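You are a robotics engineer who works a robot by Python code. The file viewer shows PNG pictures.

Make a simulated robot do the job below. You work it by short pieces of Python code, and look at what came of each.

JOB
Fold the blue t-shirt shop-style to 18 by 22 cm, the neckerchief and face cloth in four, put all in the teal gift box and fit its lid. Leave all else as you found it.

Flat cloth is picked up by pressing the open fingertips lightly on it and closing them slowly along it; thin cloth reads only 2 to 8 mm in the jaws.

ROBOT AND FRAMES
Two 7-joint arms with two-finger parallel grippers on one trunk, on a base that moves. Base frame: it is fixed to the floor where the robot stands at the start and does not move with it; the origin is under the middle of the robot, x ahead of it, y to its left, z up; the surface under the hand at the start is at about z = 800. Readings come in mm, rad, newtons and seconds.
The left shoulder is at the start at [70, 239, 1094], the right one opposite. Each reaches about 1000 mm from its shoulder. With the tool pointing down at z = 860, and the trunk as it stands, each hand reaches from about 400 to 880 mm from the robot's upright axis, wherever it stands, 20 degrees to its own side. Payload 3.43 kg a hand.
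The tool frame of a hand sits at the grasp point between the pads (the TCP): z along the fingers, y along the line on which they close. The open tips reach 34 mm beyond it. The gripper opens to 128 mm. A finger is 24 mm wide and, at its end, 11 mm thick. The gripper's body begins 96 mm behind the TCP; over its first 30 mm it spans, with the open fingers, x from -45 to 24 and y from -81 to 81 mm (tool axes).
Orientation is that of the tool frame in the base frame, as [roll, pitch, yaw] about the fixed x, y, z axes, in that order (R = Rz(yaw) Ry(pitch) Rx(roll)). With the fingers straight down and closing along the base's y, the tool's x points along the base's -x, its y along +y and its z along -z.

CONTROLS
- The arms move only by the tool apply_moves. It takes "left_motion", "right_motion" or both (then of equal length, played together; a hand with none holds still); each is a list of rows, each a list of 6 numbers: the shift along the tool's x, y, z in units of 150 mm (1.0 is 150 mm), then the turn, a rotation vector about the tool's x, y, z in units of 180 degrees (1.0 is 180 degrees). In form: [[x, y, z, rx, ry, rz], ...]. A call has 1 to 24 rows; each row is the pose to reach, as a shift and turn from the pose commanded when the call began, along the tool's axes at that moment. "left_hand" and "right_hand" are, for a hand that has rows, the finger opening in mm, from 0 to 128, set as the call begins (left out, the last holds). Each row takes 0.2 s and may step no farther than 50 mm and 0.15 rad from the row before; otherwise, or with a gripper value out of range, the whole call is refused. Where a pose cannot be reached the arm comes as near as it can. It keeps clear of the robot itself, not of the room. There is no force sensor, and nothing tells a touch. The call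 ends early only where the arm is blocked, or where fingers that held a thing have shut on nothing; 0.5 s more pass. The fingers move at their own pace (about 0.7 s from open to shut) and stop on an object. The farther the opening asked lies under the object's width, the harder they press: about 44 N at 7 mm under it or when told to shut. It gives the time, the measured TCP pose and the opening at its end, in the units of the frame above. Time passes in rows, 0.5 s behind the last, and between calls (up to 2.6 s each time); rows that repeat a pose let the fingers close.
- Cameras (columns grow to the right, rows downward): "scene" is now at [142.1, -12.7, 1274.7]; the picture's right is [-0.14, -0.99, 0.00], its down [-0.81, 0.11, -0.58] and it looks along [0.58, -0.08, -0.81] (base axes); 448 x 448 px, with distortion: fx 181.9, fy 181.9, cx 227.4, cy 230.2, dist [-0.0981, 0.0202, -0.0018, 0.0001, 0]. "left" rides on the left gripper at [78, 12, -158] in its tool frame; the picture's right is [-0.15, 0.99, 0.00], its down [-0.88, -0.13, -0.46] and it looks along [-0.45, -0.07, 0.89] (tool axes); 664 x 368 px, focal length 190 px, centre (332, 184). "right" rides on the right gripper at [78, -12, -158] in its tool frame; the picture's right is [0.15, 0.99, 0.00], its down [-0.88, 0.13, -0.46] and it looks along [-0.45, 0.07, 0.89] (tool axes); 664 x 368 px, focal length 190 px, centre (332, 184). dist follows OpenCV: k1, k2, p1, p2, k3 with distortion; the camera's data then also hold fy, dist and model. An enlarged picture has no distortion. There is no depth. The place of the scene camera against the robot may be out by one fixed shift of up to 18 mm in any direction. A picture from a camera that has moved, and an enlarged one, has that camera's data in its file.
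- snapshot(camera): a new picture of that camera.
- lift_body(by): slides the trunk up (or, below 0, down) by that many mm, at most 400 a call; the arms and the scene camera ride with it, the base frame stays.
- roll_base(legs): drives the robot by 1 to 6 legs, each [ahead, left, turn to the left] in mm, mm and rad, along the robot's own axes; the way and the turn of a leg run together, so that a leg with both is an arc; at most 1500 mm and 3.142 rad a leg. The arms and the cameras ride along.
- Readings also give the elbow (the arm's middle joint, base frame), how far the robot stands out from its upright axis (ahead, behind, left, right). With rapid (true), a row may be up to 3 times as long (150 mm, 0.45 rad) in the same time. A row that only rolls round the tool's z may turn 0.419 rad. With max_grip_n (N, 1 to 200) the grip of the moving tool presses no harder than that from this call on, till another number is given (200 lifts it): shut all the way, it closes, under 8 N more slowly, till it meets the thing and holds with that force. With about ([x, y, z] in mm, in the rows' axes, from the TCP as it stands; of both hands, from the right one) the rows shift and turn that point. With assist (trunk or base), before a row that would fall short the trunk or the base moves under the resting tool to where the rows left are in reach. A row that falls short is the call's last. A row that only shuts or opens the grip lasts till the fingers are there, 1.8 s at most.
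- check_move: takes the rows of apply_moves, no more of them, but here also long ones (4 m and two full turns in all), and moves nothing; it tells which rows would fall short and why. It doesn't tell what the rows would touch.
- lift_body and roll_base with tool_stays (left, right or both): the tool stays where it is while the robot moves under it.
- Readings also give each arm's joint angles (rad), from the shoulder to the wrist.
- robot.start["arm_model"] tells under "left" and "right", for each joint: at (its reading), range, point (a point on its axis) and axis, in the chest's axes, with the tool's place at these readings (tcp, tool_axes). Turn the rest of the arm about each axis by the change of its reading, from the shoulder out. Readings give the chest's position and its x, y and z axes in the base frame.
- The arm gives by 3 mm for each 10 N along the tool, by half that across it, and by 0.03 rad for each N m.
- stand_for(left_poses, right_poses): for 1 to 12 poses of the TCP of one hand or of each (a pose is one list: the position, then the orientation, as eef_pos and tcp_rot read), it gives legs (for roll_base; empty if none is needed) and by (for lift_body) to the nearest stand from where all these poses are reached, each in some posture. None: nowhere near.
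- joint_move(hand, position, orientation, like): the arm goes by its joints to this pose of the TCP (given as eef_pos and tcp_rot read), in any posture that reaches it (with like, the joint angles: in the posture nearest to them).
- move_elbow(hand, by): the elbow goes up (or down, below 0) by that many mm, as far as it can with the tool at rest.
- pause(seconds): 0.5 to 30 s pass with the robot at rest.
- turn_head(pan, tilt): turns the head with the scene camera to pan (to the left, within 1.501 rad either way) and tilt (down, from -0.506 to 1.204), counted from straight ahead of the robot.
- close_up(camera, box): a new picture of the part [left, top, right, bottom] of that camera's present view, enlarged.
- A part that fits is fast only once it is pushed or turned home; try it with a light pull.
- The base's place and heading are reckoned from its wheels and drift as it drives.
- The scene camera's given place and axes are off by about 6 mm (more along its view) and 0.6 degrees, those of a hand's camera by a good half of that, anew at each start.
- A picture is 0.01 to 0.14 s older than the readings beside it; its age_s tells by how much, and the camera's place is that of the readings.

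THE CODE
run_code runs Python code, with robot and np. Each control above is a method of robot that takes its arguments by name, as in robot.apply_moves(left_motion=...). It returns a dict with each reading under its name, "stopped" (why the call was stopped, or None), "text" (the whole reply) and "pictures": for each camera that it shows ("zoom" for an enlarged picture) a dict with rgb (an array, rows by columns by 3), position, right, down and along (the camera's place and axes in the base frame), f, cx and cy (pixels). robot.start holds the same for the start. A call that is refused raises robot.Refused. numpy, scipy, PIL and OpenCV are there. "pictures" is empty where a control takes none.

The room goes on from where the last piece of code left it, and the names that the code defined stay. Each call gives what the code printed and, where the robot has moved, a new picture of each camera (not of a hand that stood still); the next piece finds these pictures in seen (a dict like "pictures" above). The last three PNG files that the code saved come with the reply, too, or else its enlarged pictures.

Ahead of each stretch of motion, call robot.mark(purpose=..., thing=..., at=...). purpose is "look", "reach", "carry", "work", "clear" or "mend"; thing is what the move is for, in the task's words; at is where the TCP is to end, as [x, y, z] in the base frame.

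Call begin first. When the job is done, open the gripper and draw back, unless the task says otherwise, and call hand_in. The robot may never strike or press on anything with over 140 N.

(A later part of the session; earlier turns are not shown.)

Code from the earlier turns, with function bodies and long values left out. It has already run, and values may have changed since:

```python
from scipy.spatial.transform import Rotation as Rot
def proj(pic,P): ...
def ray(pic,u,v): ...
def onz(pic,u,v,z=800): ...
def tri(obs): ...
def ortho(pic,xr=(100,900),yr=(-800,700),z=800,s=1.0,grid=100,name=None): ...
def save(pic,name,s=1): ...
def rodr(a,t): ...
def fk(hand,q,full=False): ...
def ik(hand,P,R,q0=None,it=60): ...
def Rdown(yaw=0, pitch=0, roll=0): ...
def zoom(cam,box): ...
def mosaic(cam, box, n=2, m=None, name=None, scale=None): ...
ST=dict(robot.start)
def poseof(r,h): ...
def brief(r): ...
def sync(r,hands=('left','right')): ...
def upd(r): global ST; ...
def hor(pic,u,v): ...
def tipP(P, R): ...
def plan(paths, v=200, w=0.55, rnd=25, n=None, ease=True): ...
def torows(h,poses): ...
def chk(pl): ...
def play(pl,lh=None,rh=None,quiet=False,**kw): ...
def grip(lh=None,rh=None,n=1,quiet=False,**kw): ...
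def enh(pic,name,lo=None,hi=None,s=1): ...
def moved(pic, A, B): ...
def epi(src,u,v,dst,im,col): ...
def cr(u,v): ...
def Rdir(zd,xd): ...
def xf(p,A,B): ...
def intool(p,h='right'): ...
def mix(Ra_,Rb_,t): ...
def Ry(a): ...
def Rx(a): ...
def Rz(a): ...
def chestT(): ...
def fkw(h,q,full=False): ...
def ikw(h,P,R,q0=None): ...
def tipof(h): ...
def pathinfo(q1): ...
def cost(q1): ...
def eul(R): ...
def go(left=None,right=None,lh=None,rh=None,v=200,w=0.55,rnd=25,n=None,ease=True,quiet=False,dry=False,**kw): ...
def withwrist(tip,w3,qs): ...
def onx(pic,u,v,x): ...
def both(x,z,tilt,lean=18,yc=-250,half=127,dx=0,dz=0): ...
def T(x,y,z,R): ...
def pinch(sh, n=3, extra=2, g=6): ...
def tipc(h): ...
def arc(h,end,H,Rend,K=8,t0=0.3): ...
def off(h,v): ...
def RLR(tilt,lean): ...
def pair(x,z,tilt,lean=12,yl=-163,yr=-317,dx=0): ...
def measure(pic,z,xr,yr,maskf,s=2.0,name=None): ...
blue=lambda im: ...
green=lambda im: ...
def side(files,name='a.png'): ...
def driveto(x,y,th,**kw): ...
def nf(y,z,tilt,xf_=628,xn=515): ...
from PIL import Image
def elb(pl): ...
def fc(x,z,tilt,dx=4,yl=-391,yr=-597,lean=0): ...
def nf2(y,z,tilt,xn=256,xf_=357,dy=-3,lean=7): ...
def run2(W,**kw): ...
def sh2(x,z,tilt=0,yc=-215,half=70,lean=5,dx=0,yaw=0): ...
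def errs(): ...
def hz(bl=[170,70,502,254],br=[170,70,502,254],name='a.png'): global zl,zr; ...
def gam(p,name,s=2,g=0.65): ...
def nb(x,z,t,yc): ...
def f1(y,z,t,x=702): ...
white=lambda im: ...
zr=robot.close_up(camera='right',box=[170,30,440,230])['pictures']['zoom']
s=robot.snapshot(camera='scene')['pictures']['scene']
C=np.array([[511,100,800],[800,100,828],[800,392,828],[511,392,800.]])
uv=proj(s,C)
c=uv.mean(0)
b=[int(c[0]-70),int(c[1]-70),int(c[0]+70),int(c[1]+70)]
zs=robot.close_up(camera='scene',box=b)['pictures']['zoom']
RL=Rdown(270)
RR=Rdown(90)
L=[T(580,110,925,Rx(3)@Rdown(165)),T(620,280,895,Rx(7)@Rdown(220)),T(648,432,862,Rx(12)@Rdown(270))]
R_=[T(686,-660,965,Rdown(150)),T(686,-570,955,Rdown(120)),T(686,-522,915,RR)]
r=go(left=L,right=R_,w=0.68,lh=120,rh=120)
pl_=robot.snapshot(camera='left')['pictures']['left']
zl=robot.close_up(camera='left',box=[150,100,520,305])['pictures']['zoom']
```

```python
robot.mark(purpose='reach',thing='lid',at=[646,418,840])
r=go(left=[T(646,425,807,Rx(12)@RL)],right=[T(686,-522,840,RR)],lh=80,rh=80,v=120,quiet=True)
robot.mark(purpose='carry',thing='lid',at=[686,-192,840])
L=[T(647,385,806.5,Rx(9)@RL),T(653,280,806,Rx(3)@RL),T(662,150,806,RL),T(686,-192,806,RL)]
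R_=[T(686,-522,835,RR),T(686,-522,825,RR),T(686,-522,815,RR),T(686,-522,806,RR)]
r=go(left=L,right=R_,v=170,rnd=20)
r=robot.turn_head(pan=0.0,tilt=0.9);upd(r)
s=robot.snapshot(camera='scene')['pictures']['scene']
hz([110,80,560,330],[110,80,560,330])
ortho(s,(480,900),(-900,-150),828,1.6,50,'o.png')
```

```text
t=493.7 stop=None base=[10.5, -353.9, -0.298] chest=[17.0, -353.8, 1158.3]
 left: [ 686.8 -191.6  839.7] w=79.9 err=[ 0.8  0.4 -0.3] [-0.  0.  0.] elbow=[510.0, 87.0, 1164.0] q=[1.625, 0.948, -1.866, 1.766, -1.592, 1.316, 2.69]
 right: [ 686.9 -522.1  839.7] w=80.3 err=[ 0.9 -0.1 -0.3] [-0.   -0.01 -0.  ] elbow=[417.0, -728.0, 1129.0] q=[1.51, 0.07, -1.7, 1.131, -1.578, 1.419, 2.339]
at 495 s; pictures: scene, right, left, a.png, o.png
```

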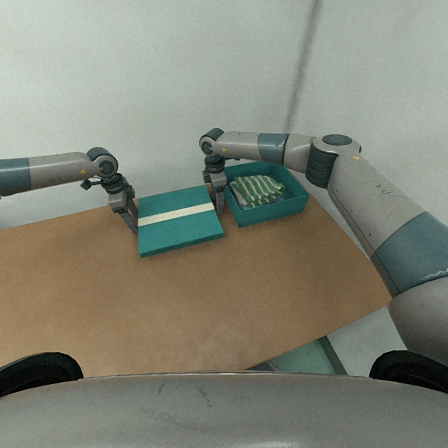

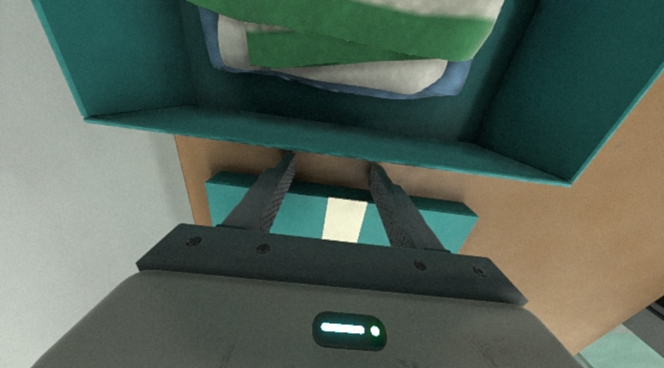

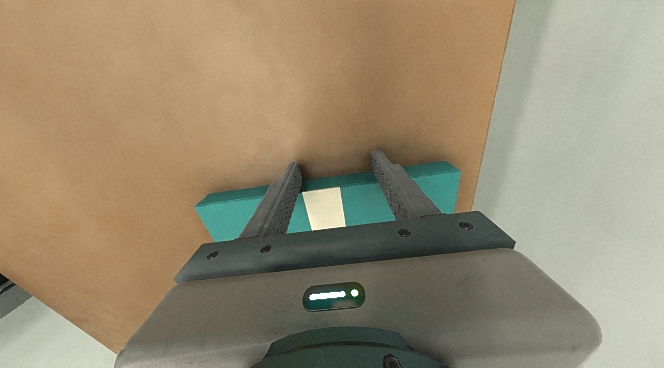

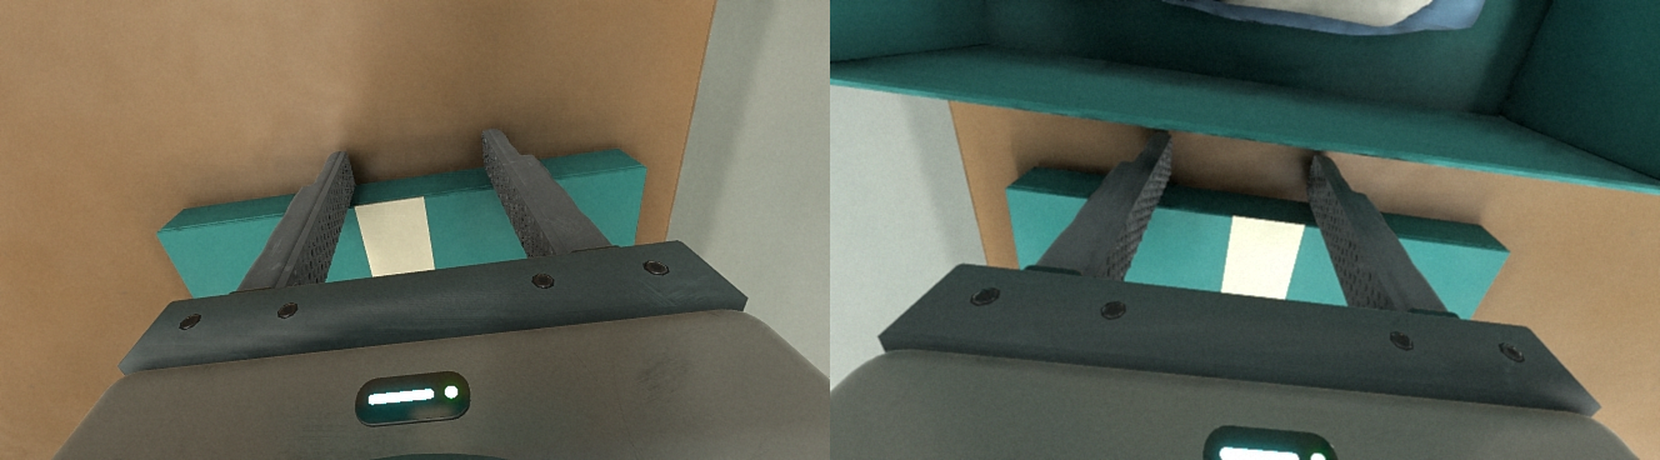

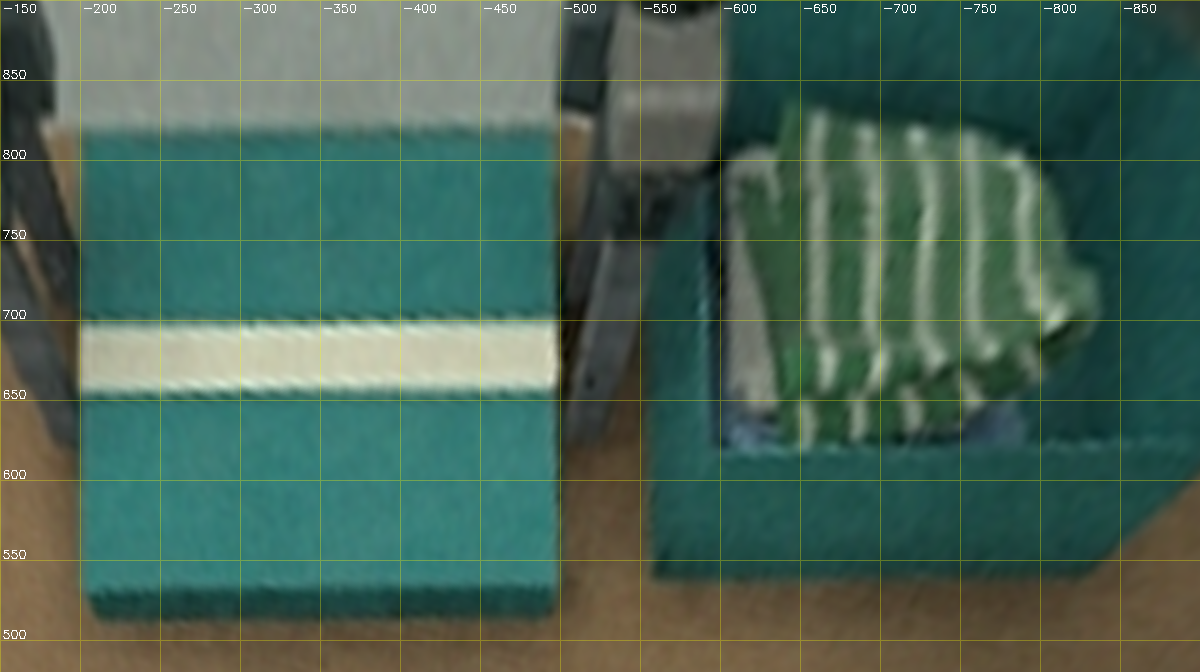

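```python
def corners(spec,name,half=(28,16),g=.7):
    out=[]
    for cam,u,v in spec:
        hw,hh=(half if cam!='scene' else (19,19))
        if cam!='scene':hw,hh=55,30.5
        b=[u-hw,v-hh,u+hw,v+hh]
        out.append(robot.close_up(camera=cam,box=[int(round(x)) for x in b])['pictures']['zoom'])
    ims=[((p['rgb']/255.)**g*255).astype(np.uint8) for p in out]
    H=max(i.shape[0] for i in ims);W=max(i.shape[1] for i in ims)
    ims=[np.pad(i,((0,H-i.shape[0]),(0,W-i.shape[1]),(0,0))) for i in ims]
    if len(ims)%2:ims.append(np.zeros_like(ims[0]))
    Image.fromarray(np.vstack([np.hstack(ims[i:i+2]) for i in range(0,len(ims),2)])).save(name)
    print('tile',W,H);return out
Z=corners([('left',204,202),('left',452,168),('right',214,180),('right',470,210),('right',88,118),('right',566,180)],'a.png')
```

```text
tile 664 368
at 495 s; pictures: a.png
```

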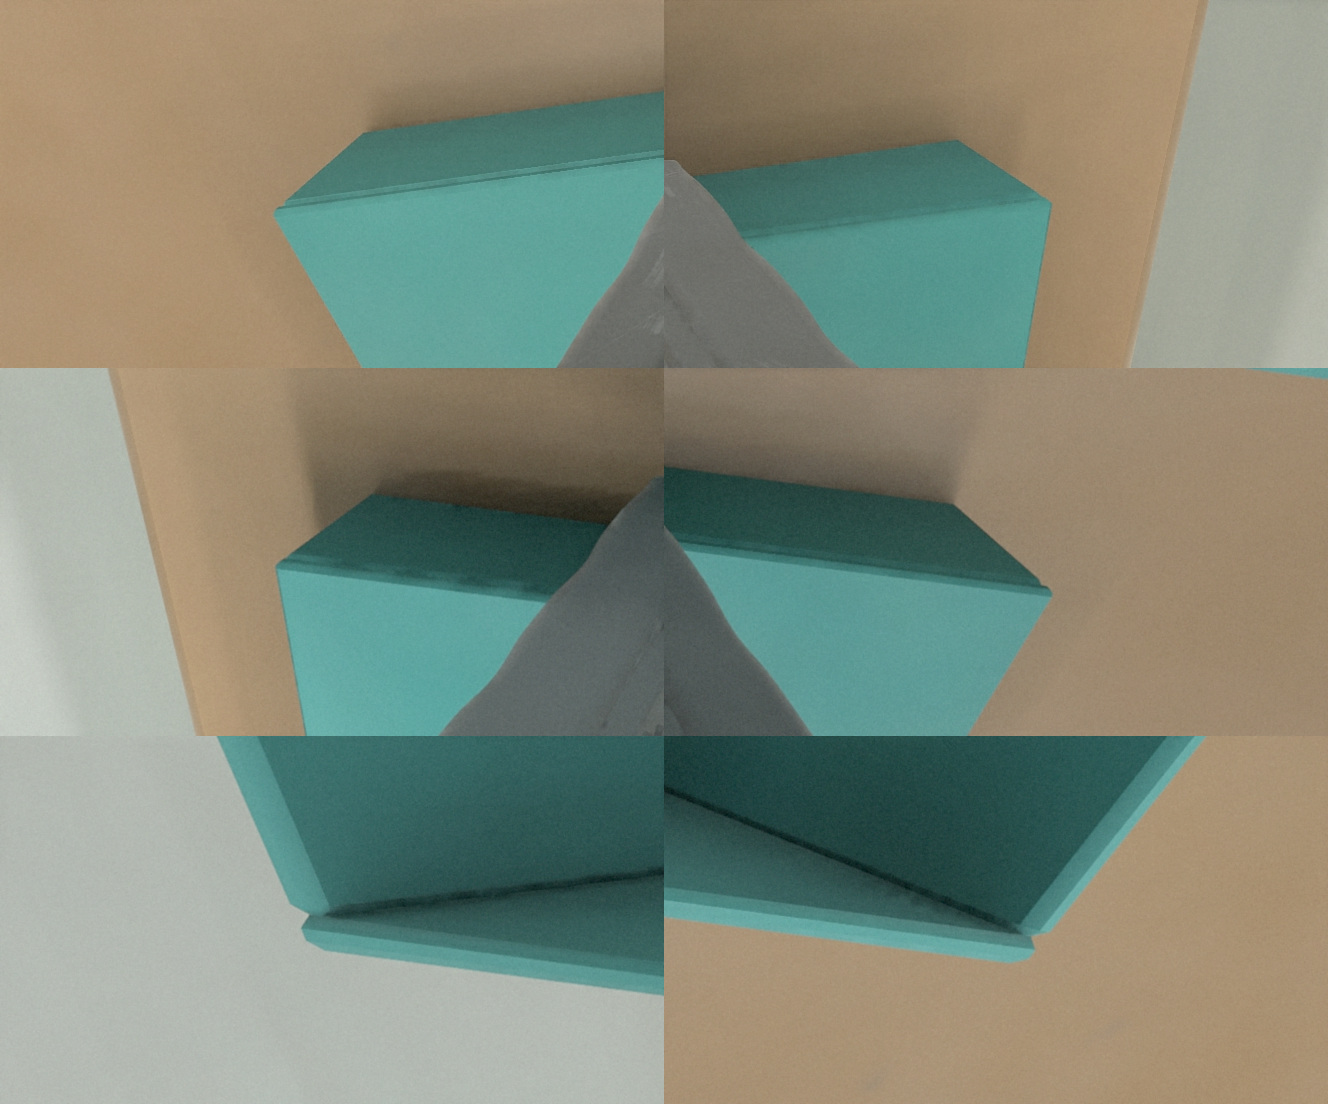

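```python
def P_(i,u,v):return (Z[i],u-664*(i%2),v-368*(i//2))
def hgt(i,b,t,z0=800):
    pb=onz(*P_(i,*b),z0);zs_=np.arange(z0,z0+120,0.1)
    d=[np.linalg.norm(onz(*P_(i,*t),z)[:2]-pb[:2]) for z in zs_];k=np.argmin(d);return pb.round(1),round(zs_[k]-z0,1),round(d[k],1)
for i,b,t in[(0,(364,132),(274,213)),(1,(958,140),(1051,204)),(2,(375,493),(276,568)),(3,(954,504),(1053,594))]:
    print(hgt(i,b,t))
for z in(888,890,892,894):
    a=onz(*P_(4,302,944),z);b=onz(*P_(5,1030,962),z);print(z,a.round(1),b.round(1),round(np.linalg.norm(a-b),1))
zz=robot.close_up(camera='right',box=[130,70,240,131])['pictures']['zoom'];zz2=robot.close_up(camera='right',box=[425,112,535,173])['pictures']['zoom']
Image.fromarray((((np.hstack([zz['rgb'],zz2['rgb']])/255.)**.55)*255).astype(np.uint8)).save('a.png')
print(tipof('left'),tipof('right'))
```

```text
(array([ 536.2, -205.7,  800. ]), np.float64(28.3), np.float64(0.3))
(array([ 812.7, -204.2,  800. ]), np.float64(28.7), np.float64(0.4))
(array([ 811.2, -498.1,  800. ]), np.float64(31.2), np.float64(0.2))
(array([ 522. , -498.7,  800. ]), np.float64(29.7), np.float64(0.3))
888 [ 834.8 -561.6  888. ] [ 535.5 -564.6  888. ] 299.4
890 [ 832.3 -562.3  890. ] [ 538.4 -565.3  890. ] 293.9
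892 [ 829.8 -563.   892. ] [ 541.3 -565.9  892. ] 288.5
894 [ 827.4 -563.6  894. ] [ 544.3 -566.5  894. ] 283.1
[ 686.85 -191.4   805.6 ] [ 687.39 -522.5   805.6 ]
at 495 s; pictures: a.png
```

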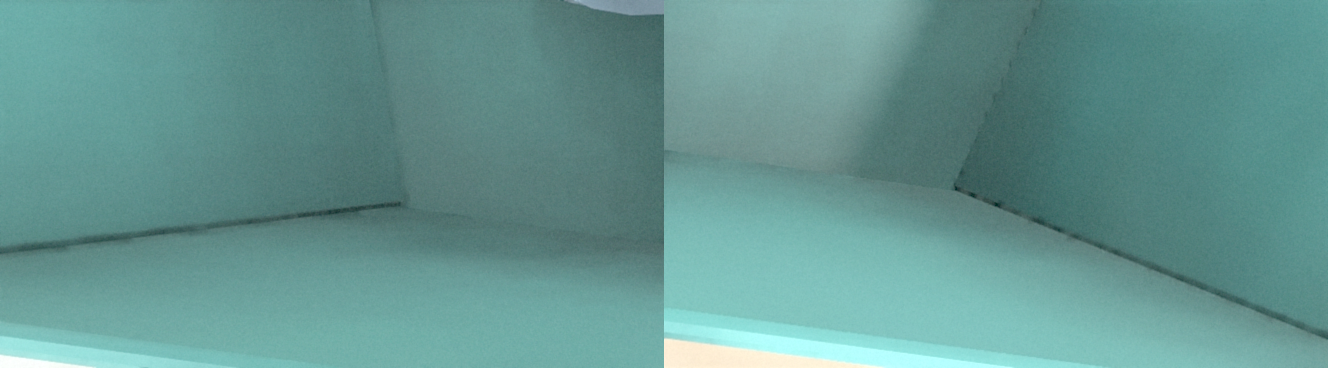

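```python
fa=onz(zz,403,205,802.5);fb=onz(zz2,957-664,187,802.5);print(fa.round(1),fb.round(1),np.linalg.norm(fa-fb))
for f_,p in((fa,P_(4,326,914)),(fb,P_(5,1026,934))):
    zs_=np.arange(880,905,0.1);d=[np.linalg.norm(onz(*p,z)[:2]-f_[:2]) for z in zs_];k=np.argmin(d);print(zs_[k].round(1),round(d[k],2))
for z in(895,896,897):
    print(z,'outer far',onz(*P_(4,290,903),z).round(1),'outer near',onz(*P_(5,1046,932),z).round(1),'left wall outer',onz(*P_(4,324,951),z).round(1),onz(*P_(5,1015,963),z).round(1),'inner',onz(*P_(4,326,914),z).round(1),onz(*P_(5,1026,934),z).round(1))
print(Z[0]['position'],Z[2]['position'])
```

```text
[ 824.9 -566.4  802.5] [ 546.1 -569.6  802.5] 278.77831363499564
893.4 0.09
893.5 0.44
895 outer far [ 825.6 -567.5  895. ] outer near [ 546.5 -570.1  895. ] left wall outer [ 824.5 -563.6  895. ] [ 547.1 -566.5  895. ] inner [ 822.9 -567.   895. ] [ 548.3 -569.6  895. ]
896 outer far [ 824.4 -567.8  896. ] outer near [ 548.  -570.4  896. ] left wall outer [ 823.2 -564.   896. ] [ 548.6 -566.8  896. ] inner [ 821.7 -567.3  896. ] [ 549.8 -569.9  896. ]
897 outer far [ 823.2 -568.1  897. ] outer near [ 549.5 -570.7  897. ] left wall outer [ 822.  -564.3  897. ] [ 550.  -567.1  897. ] inner [ 820.5 -567.6  897. ] [ 551.2 -570.2  897. ]
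[ 699.3 -113.8  998.5] [ 697.8 -599.2  998.6]
at 495 s; pictures: none, as the robot has not moved
```

```python
robot.mark(purpose='reach',thing='lid',at=[670,-508,839])
def gap():
    l,r_=tipof('left'),tipof('right');cl,cr=tipc('left'),tipc('right')
    print('L',l.round(1),'R',r_.round(1),'gap %.1f cmd %.1f squeeze %.1f'%(l[1]-r_[1],cl[1]-cr[1],l[1]-r_[1]-cl[1]+cr[1]))
r=go(left=[T(684,-189.5,806,RL),T(669.5,-189.5,805.5,RL),T(669.5,-192,805.5,RL)],right=[T(683,-520,806,RR),T(669.5,-514,805.5,RR),T(669.5,-508.5,805.5,RR)],v=35,rnd=2,quiet=True);gap();errs()
hz([110,80,560,330],[110,80,560,330])
```

```text
L [ 670.1 -190.5  805.1] R [ 670.7 -510.3  805.4] gap 319.8 cmd 316.5 squeeze 3.3
left tip [ 670.1 -190.5  805.1] cmd [ 669.5 -192.   805.5] rot err [-0.  0.  0.] w 79.9
right tip [ 670.7 -510.3  805.4] cmd [ 669.5 -508.5  805.5] rot err [-0.  0. -0.] w 80.3
at 496 s; pictures: scene, right, left, a.png
```

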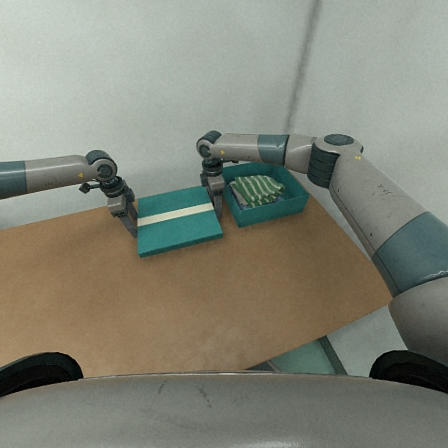

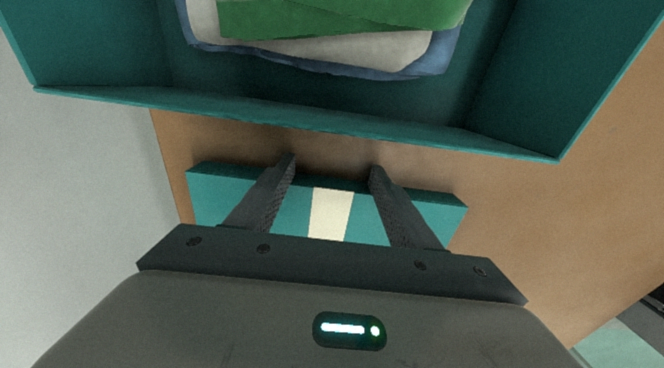

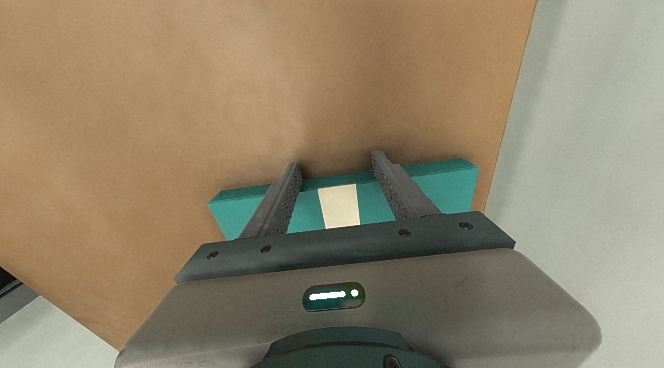

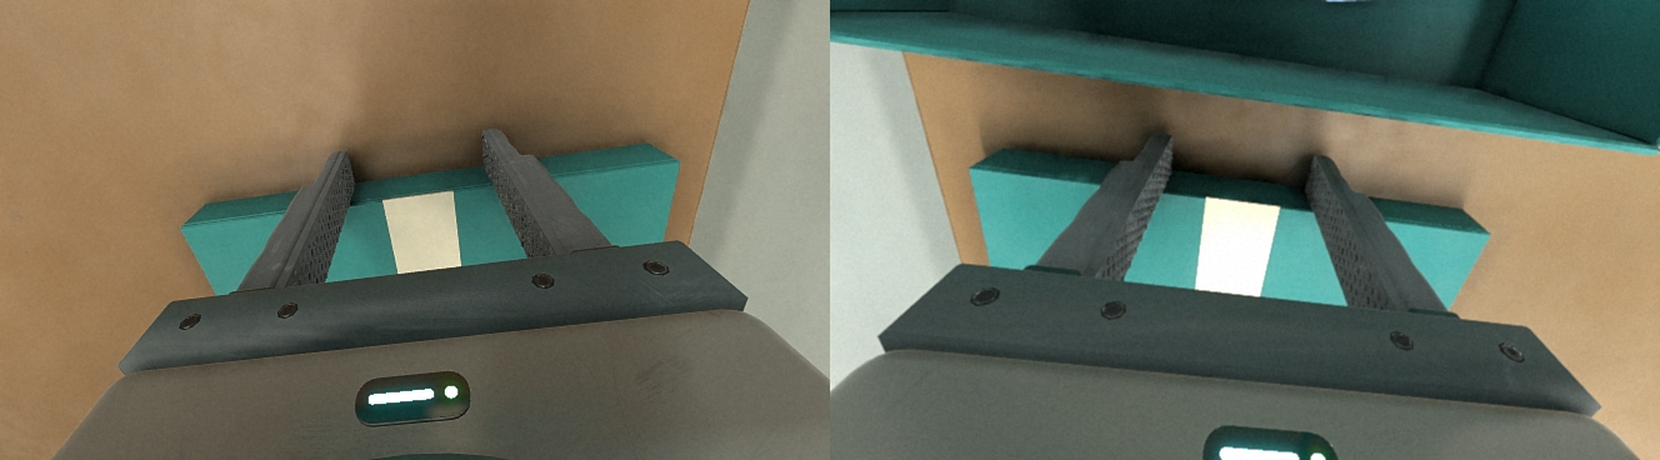

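```python
HALF=158.25
def lid(cx,cy,z,yaw=0,roll=0,pitch=0,half=None):
    A=Rz(yaw)@Rx(roll)@Ry(pitch);c=np.array([cx,cy,z]);d=A@np.array([0,half or HALF,0])
    return T(*(c+d),A@RL),T(*(c-d),A@RR)
pl=run2([lid(669.5,-350.25,930),lid(688,-710,930,.5),lid(688,-710,868,.5)],dry=True)
robot.mark(purpose='carry',thing='lid',at=[688,-868,960])
r=run2([lid(669.5,-350.25,830),lid(672,-358,928)],v=80,rnd=10);gap()
zs=robot.close_up(camera='scene',box=[110,120,320,330])['pictures']['zoom'];gam(zs,'z.png',g=.9)
```

```text
16 rows every row is in reach
t=498.9 stop=None base=[10.5, -353.8, -0.298] chest=[17.0, -353.9, 1158.9]
 left: [ 672.8 -198.6  960.7] w=79.9 err=[ 0.8  1.2 -1.3] [ 0.  0. -0.] elbow=[500.0, 94.0, 1218.0] q=[1.819, 0.963, -1.805, 1.833, -1.449, 1.506, 2.719]
 right: [ 673.3 -517.8  960.9] w=80.3 err=[ 1.3 -1.5 -1.1] [-0.  0. -0.] elbow=[413.0, -739.0, 1199.0] q=[1.667, 0.098, -1.62, 1.215, -1.471, 1.567, 2.384]
L [ 672.8 -198.5  926.7] R [ 673.2 -517.9  926.9] gap 319.4 cmd 316.5 squeeze 2.9
at 499 s; pictures: scene, right, left, z.png
```

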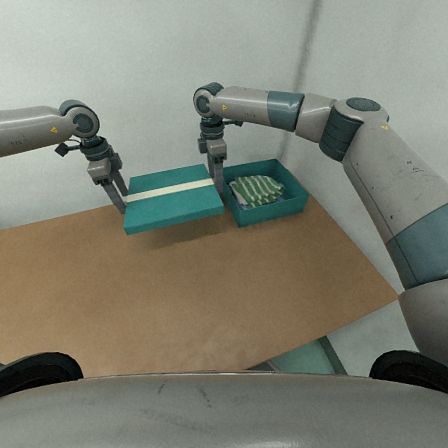

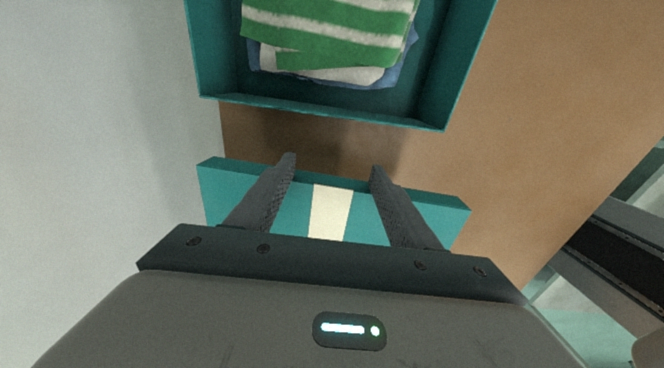

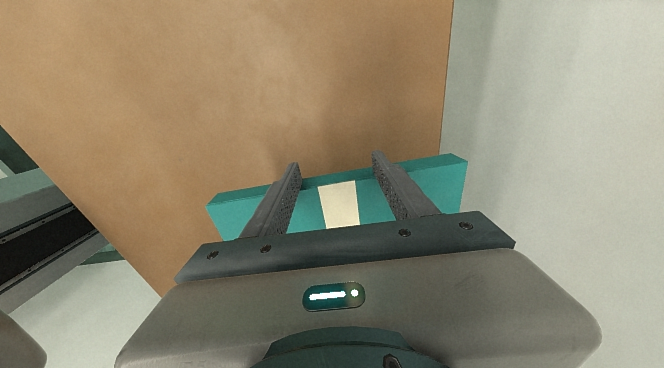

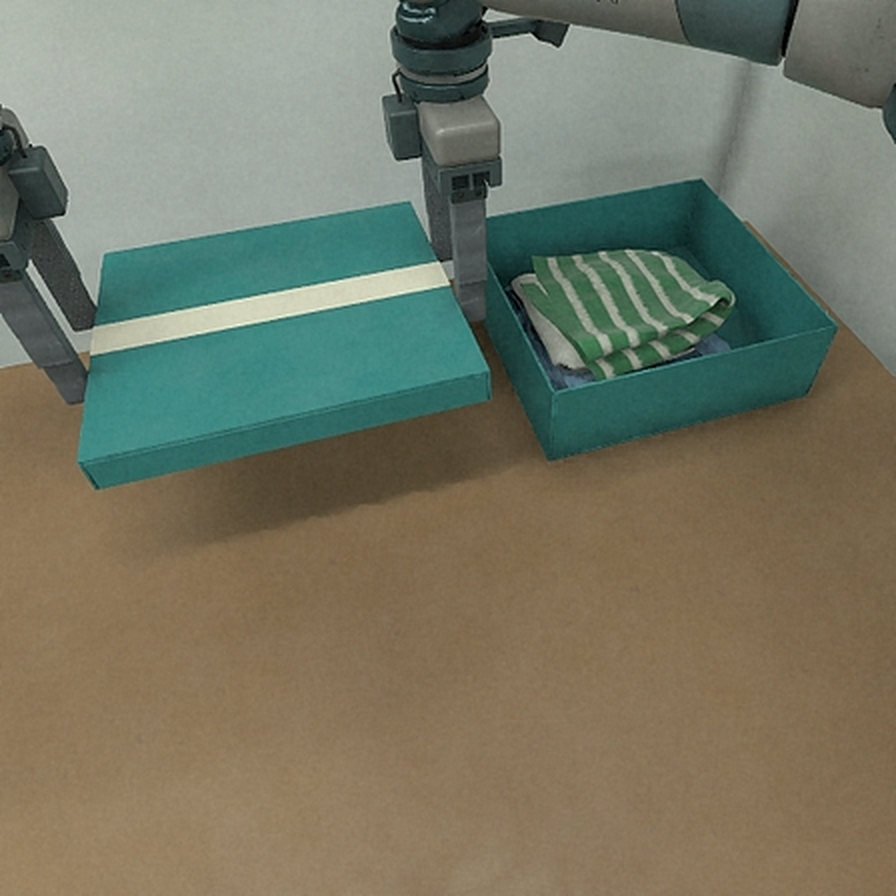

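```python
Z=corners([('left',212,200),('left',458,160),('right',206,164),('right',464,204)],'a.png')
zs=robot.close_up(camera='scene',box=[120,155,245,280])['pictures']['zoom'];gam(zs,'z.png',g=.8)
for h in('left','right'):print(ST[h+'_tcp_rot'],ST[h+'_eef_pos'],fkw(h,np.array(ST[h+'_joint angles']))[1].round(4).tolist())
print(Z[0]['position'],Z[0]['right'],Z[0]['along']);print(Z[2]['position'],Z[2]['right'],Z[2]['along'])
```

```text
tile 664 368
[3.142, -0.002, 1.569] [672.8, -198.6, 960.7] [[0.002, 1.0, 0.006], [1.0, -0.002, 0.0005], [0.0005, 0.006, -1.0]]
[3.138, -0.004, -1.571] [673.3, -517.8, 960.9] [[0.0008, -1.0, 0.0021], [-1.0, -0.0008, -0.0045], [0.0045, -0.0022, -1.0]]
[ 685.4 -121.5 1119.9] [ 0.99 -0.15 -0.  ] [-0.07 -0.45 -0.89]
[ 685.2 -594.4 1119.9] [-0.99 -0.15  0.  ] [-0.07  0.45 -0.89]
at 499 s; pictures: a.png, z.png
```

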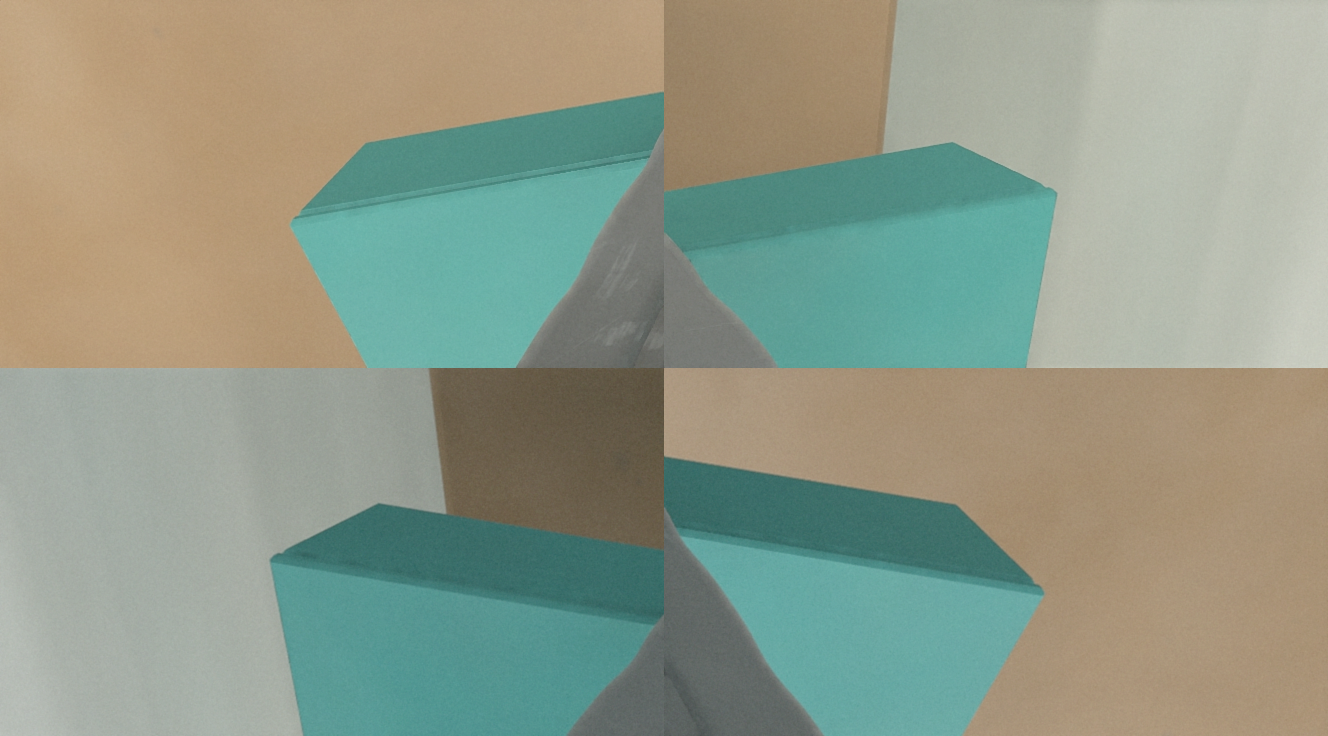

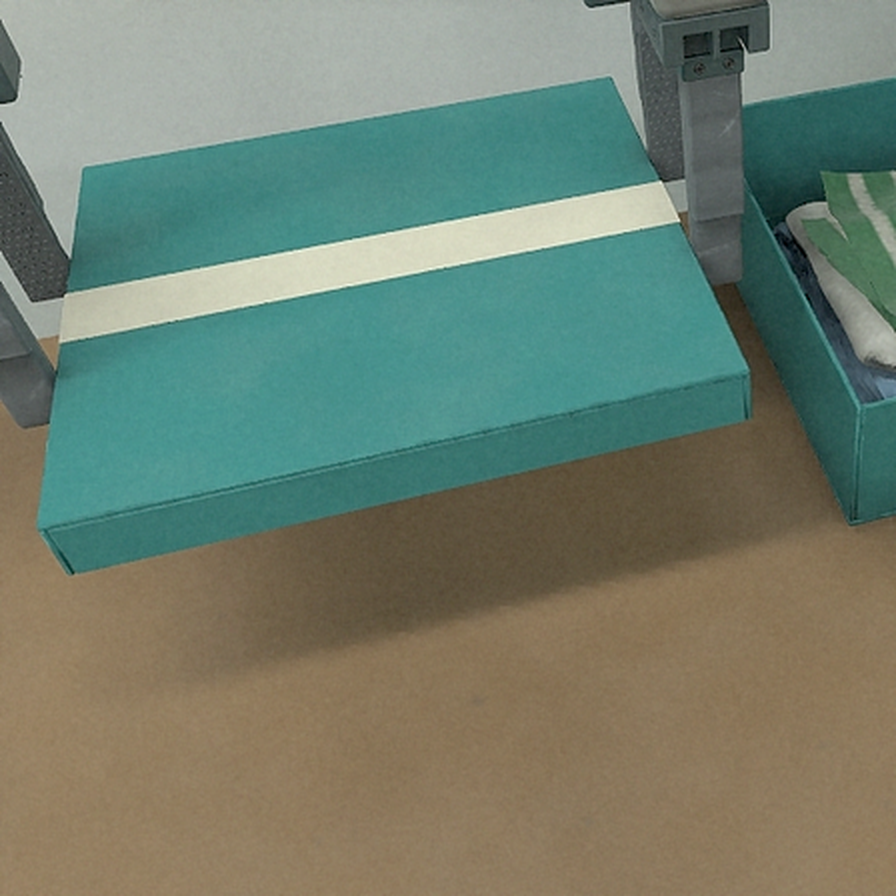

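```python
from scipy.optimize import least_squares
np.set_printoptions(precision=3,suppress=True)
def fitside(obs,Lx,H,y0,yaw0):
    # obs: near-bottom, near-top, far-bottom, far-top
    loc=np.array([[-Lx/2,0,0],[-Lx/2,0,H],[Lx/2,0,0],[Lx/2,0,H]])
    def res(p):
        W=loc@(Rz(yaw0)@Ry(p[3])).T+p[:3]
        return np.concatenate([proj(o[0],W[i:i+1])[0]-[o[1],o[2]] for i,o in enumerate(obs)])
    s=least_squares(res,[670,y0,920,0]);return s.x.round(2),np.abs(s.fun).max().round(1)
print('left ',fitside([P_(0,366,143),P_(0,290,224),P_(1,952,142),P_(1,1057,193)],276.5,28.5,-210,.3),tipof('left'))
print('right',fitside([P_(3,957,505),P_(3,1045,594),P_(2,378,504),P_(2,271,559)],289.2,30.5,-505,.1),tipof('right'))
```

```text
left  (array([ 674.25, -210.57,  916.04,    4.22]), np.float64(0.7)) [ 672.786 -198.532  926.7  ]
right (array([ 667.22, -503.39,  916.62,    4.54]), np.float64(3.0)) [ 673.178 -517.936  926.9  ]
at 499 s; pictures: none, as the robot has not moved
```

```python
HALF=157.3
robot.mark(purpose='carry',thing='lid',at=[687,-867,962])
r=run2([lid(672,-358,928)],n=1,quiet=True);gap()
r=run2([lid(676,-400,932,.1,0,-4.3),lid(689.5,-690,931,.5,0,-4.3),lid(689.5,-710,928,.5,0,-4.3)],v=95,w=0.15,rnd=12);gap();print(ST['stands out'])
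hz([110,80,560,330],[110,80,560,330])
zs=robot.close_up(camera='scene',box=[200,115,330,245])['pictures']['zoom'];gam(zs,'z.png',g=.8)
```

```text
L [ 672.6 -198.4  926.9] R [ 673.  -517.6  927.2] gap 319.2 cmd 314.6 squeeze 4.6
t=504.5 stop=None base=[10.5, -353.8, -0.298] chest=[17.0, -357.0, 1158.7]
 left: [ 685.9 -553.   961.1] w=79.9 err=[ 0.3 -0.3 -0.8] [ 0.009  0.002 -0.004] elbow=[566.0, -229.0, 1222.0] q=[1.73, 0.178, -1.733, 1.274, -1.459, 1.482, 2.958]
 right: [ 688.6 -871.6  960.4] w=80.3 err=[ 0.3 -4.3 -1.5] [-0.005 -0.002 -0.004] elbow=[327.0, -888.9, 1187.0] q=[1.646, 0.503, -1.611, 0.963, -1.534, 1.525, 1.726]
L [ 688.4 -552.7  927.2] R [ 691.2 -871.8  926.5] gap 319.1 cmd 314.6 squeeze 4.5
[860.0, 300.0, 360.0, 490.0]
at 504 s; pictures: scene, right, left, a.png, z.png
```

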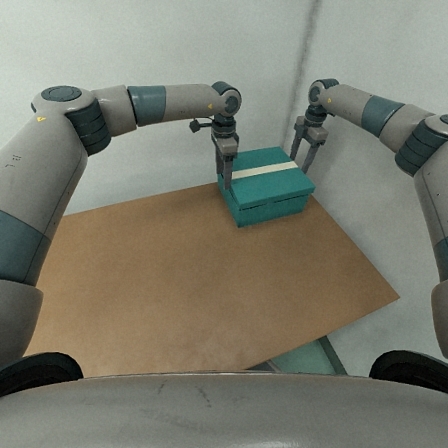

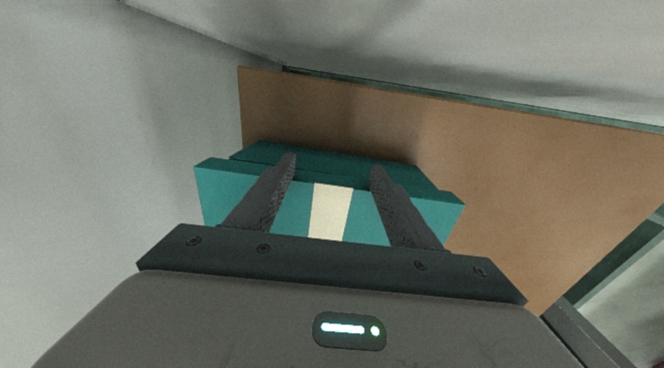

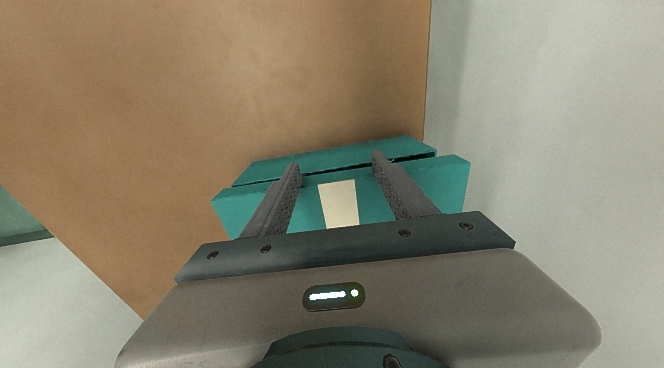

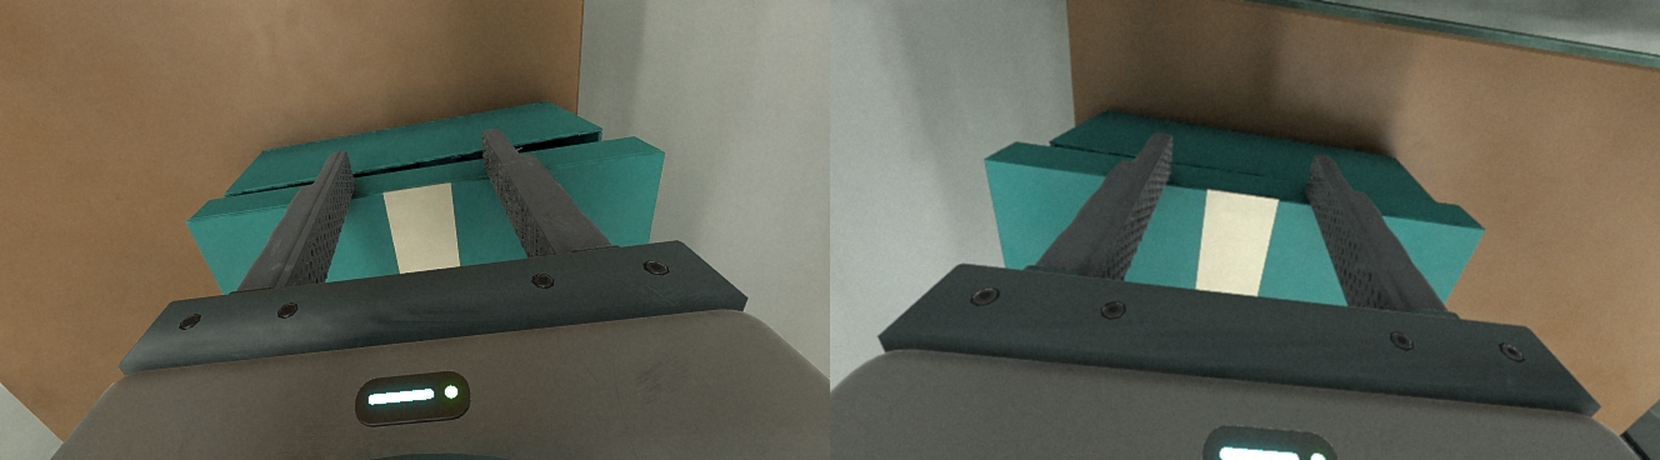

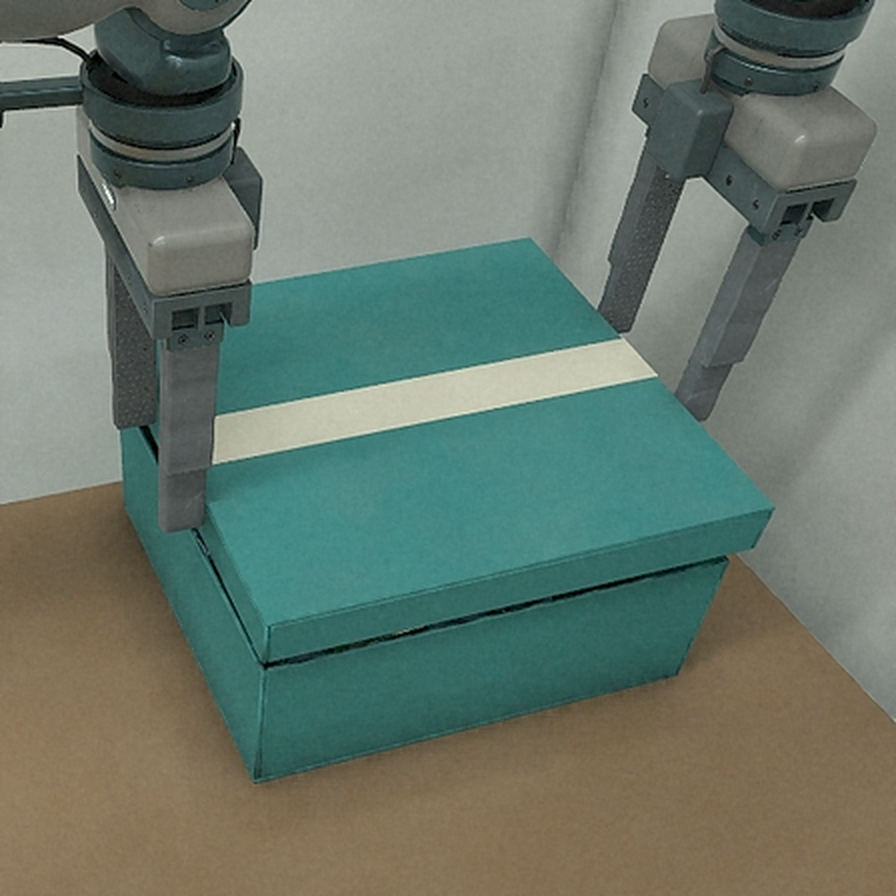

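```python
Z=corners([('left',236,185),('left',436,156),('right',228,160),('right',432,186)],'a.png',g=.55)
big=Image.open('a.png');big.resize((big.width*3//2,big.height*3//2),Image.LANCZOS).save('a.png')
```

```text
tile 664 368
at 504 s; pictures: a.png
```

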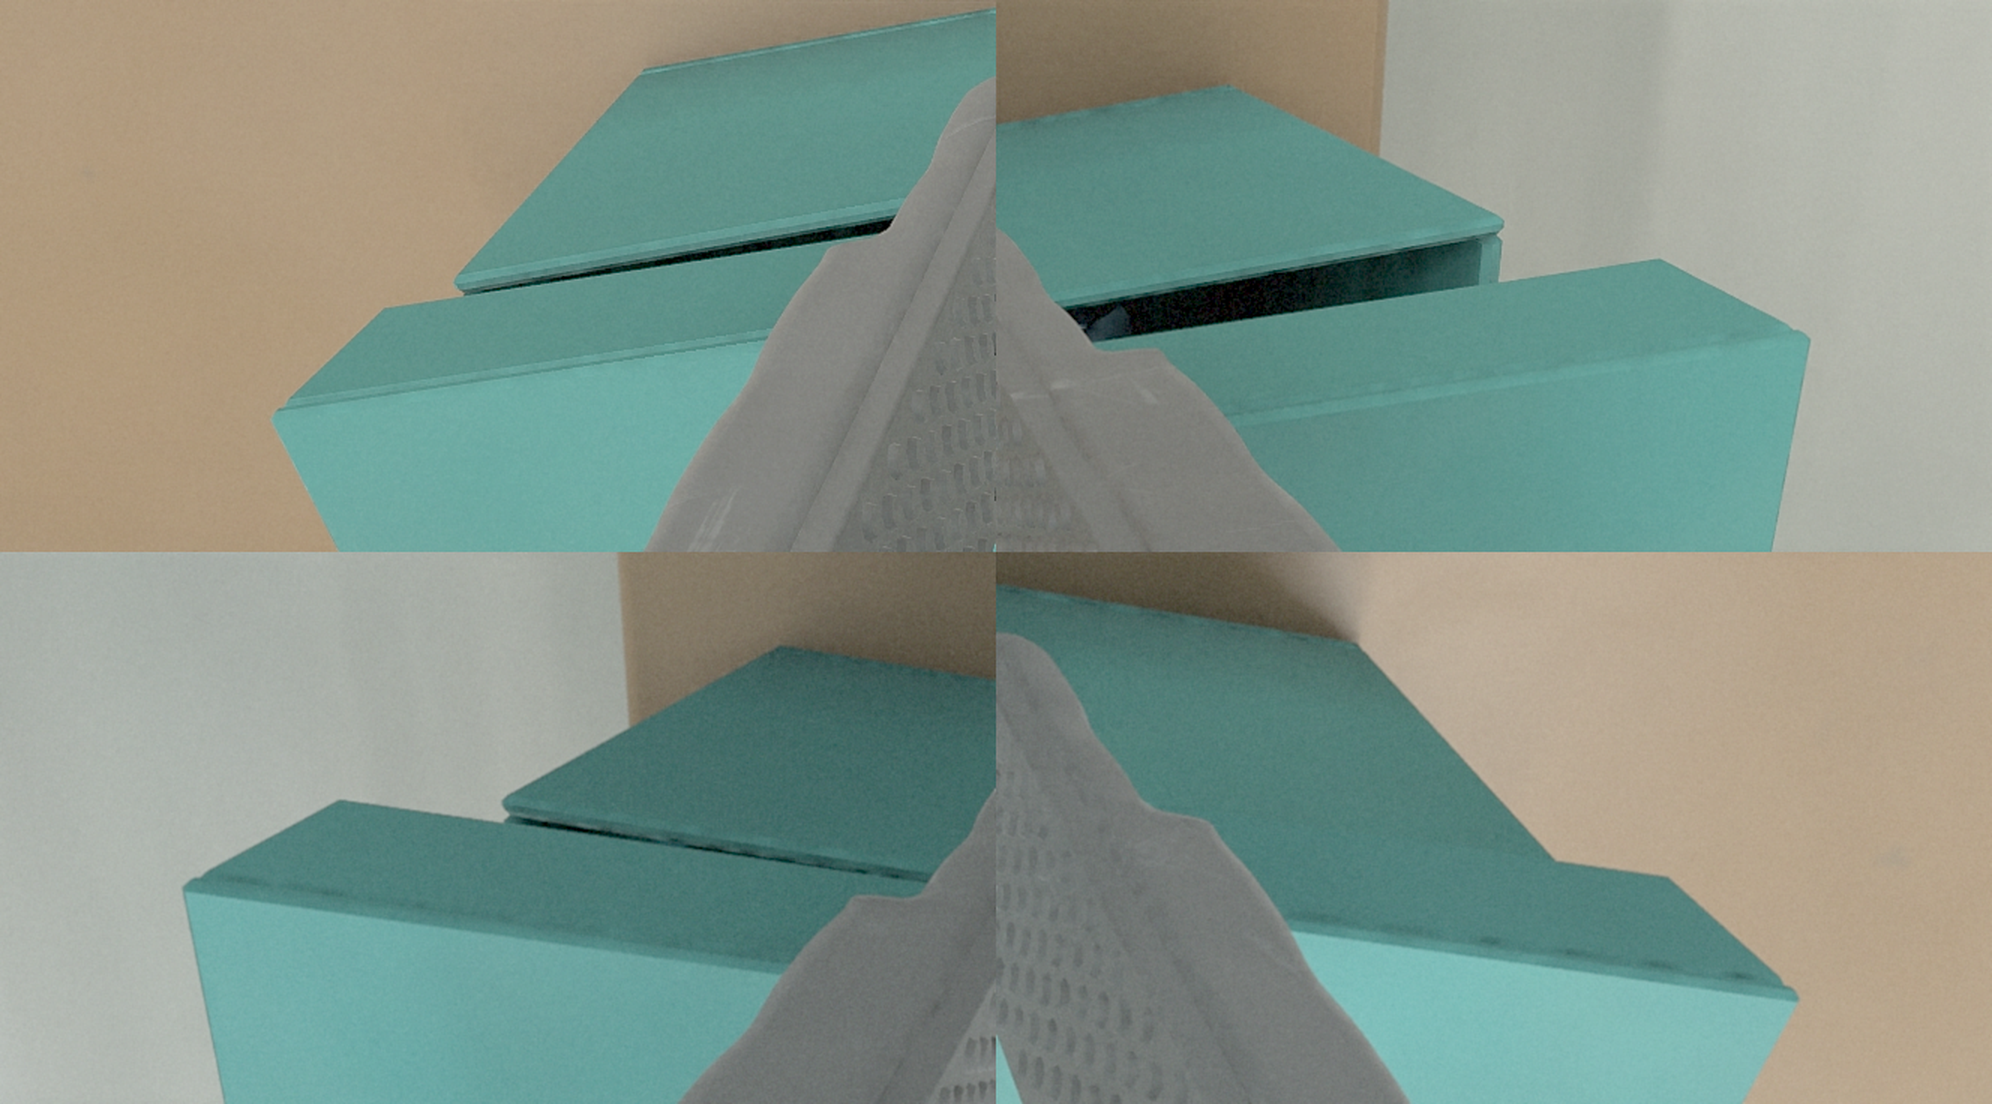

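```python
def Q(i,u,v,s=1.5):return ray(*P_(i,u/s,v/s))
def rayto(o,p):o=np.array(o,float);d=np.array(p,float)-o;return o,d/np.linalg.norm(d)
RtL,RtR=poseof(ST,'left')[1],poseof(ST,'right')[1]
oL,oR=[699.3,-113.8,998.5],[697.8,-599.2,998.6]
OLD=[('L',RL,rayto(oL,[536.2,-205.7,800]),'lid0',(-1,1,0)),('L',RL,rayto(oL,[812.7,-204.2,800]),'lid0',(1,1,0)),
     ('L',RL,rayto(oL,[536.2,-205.7,828.3]),'lid0',(-1,1,1)),('L',RL,rayto(oL,[812.7,-204.2,828.7]),'lid0',(1,1,1)),
     ('R',RR,rayto(oR,[811.2,-498.1,800]),'lid0',(1,-1,0)),('R',RR,rayto(oR,[522,-498.7,800]),'lid0',(-1,-1,0)),
     ('R',RR,rayto(oR,[811.2,-498.1,831.2]),'lid0',(1,-1,1)),('R',RR,rayto(oR,[522,-498.7,829.7]),'lid0',(-1,-1,1)),
     ('R',RR,rayto(oR,[824.9,-566.4,802.5]),'boxin',(1,1,0)),('R',RR,rayto(oR,[546.1,-569.6,802.5]),'boxin',(-1,1,0)),
     ('R',RR,rayto(oR,[822.9,-567.0,895]),'boxin',(1,1,1)),('R',RR,rayto(oR,[548.3,-569.6,895]),'boxin',(-1,1,1))]
NOW=[('L',RtL,Q(0,644,69),'box',(-1,1,0)),('L',RtL,Q(0,454,281),'box',(-1,1,1)),('L',RtL,Q(0,385,308),'lid',(-1,1,0)),('L',RtL,Q(0,273,420),'lid',(-1,1,1)),
     ('L',RtL,Q(1,1229,85),'box',(1,1,0)),('L',RtL,Q(1,1504,221),'box',(1,1,1)),('L',RtL,Q(1,1660,259),'lid',(1,1,0)),('L',RtL,Q(1,1810,341),'lid',(1,1,1)),
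     ('R',RtR,Q(2,780,646),'box',(1,-1,0)),('R',RtR,Q(2,502,803),'box',(1,-1,1)),('R',RtR,Q(2,339,799),'lid',(1,-1,0)),('R',RtR,Q(2,183,889),'lid',(1,-1,1)),
     ('R',RtR,Q(3,1357,643),'box',(-1,-1,0)),('R',RtR,Q(3,1669,877),'lid',(-1,-1,0)),('R',RtR,Q(3,1799,998),'lid',(-1,-1,1))]
names='bx by byaw Bx By Hb lx ly lz lroll lpitch lyaw Lx Ly H l0x l0y l0yaw tw'.split()
x0=np.r_[np.zeros(12),686,-710,.5,278,290,92,686,-711,915,0,0,.5,283,296,29.5,670,-351,0,3]
def model(x):return dict(zip(names,x[12:]))
def pt(m,kind,s):
    if kind=='box':return np.array([m['bx'],m['by'],800])+Rz(m['byaw'])@[s[0]*m['Bx']/2,s[1]*m['By']/2,s[2]*(m['Hb']-.8)]
    if kind=='boxin':return np.array([m['bx'],m['by'],800])+Rz(m['byaw'])@[s[0]*(m['Bx']/2-m['tw']),s[1]*(m['By']/2-m['tw']),m['Hb']-.4 if s[2] else 2.5]
    loc=np.array([s[0]*m['Lx']/2,s[1]*m['Ly']/2,s[2]*m['H']])
    if kind=='lid0':return np.array([m['l0x'],m['l0y'],800])+Rz(m['l0yaw'])@loc
    return np.array([m['lx'],m['ly'],m['lz']])+Rz(m['lyaw'])@Rx(m['lroll'])@Ry(m['lpitch'])@loc
def resid(x,obs,tl,tr):
    m=model(x);out=[]
    for c,Rt,(o,d),kind,s in obs:
        k=0 if c=='L' else 6
        o2=o+Rt@x[k:k+3];d2=Rt@Rot.from_rotvec(np.radians(x[k+3:k+6])).as_matrix()@Rt.T@d
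        out+=list(np.cross(pt(m,kind,s)-o2,d2)/0.4)
    out+=list(x[0:3]/3.5)+list(x[3:6]/.35)+list(x[6:9]/3.5)+list(x[9:12]/.35)
    out+=[(m['Ly']-295.6)/1.2,(m['l0y']+m['Ly']/2+203.4)/.7,m['l0yaw']/.3,(m['tw']-2.5)/1]
    if tl is not None:out+=[(m['ly']-(tl[1]+tr[1])/2)/.7]
    return np.array(out)
def solve(obs,tl,tr,x=None):
    s=least_squares(resid,x0 if x is None else x,args=(obs,tl,tr));m=model(s.x)
    cov=np.linalg.inv(s.jac.T@s.jac);ix={n:12+i for i,n in enumerate(names)}
    def sd(a,b):v=np.zeros(len(s.x));v[ix[a]]=1;v[ix[b]]=-1;return np.sqrt(v@cov@v)
    print({k:round(float(v),2) for k,v in m.items()});print('cams',s.x[:12].round(2),'max res',np.abs(s.fun).max().round(1),'rms',np.sqrt((s.fun**2).mean()).round(2))
    print('lid-box dx %.2f±%.2f dy %.2f±%.2f dyaw %.2f±%.2f  height over rim %.1f'%(m['lx']-m['bx'],sd('lx','bx'),m['ly']-m['by'],sd('ly','by'),m['lyaw']-m['byaw'],sd('lyaw','byaw'),m['lz']-800-m['Hb']))
    return s.x,m
X,M=solve(OLD+NOW,tipof('left'),tipof('right'))
OBS_BOX=OLD+[o for o in NOW if o[3]=='box']
```

```text
{'bx': 690.5, 'by': -708.57, 'byaw': 0.54, 'Bx': 274.6, 'By': 283.91, 'Hb': 92.81, 'lx': 690.53, 'ly': -711.53, 'lz': 913.2, 'lroll': -0.05, 'lpitch': -3.09, 'lyaw': 0.4, 'Lx': 282.67, 'Ly': 295.38, 'H': 29.28, 'l0x': 671.04, 'l0y': -351.96, 'l0yaw': 0.06, 'tw': 1.62}
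cams [ 4.07 -3.23 -4.07 -0.11 -0.36  0.16 -0.13 -2.76  4.4   0.1  -0.11  0.15] max res 1.3 rms 0.63
lid-box dx 0.03±0.37 dy -2.96±0.32 dyaw -0.14±0.07  height over rim 20.4
at 504 s; pictures: none, as the robot has not moved
```

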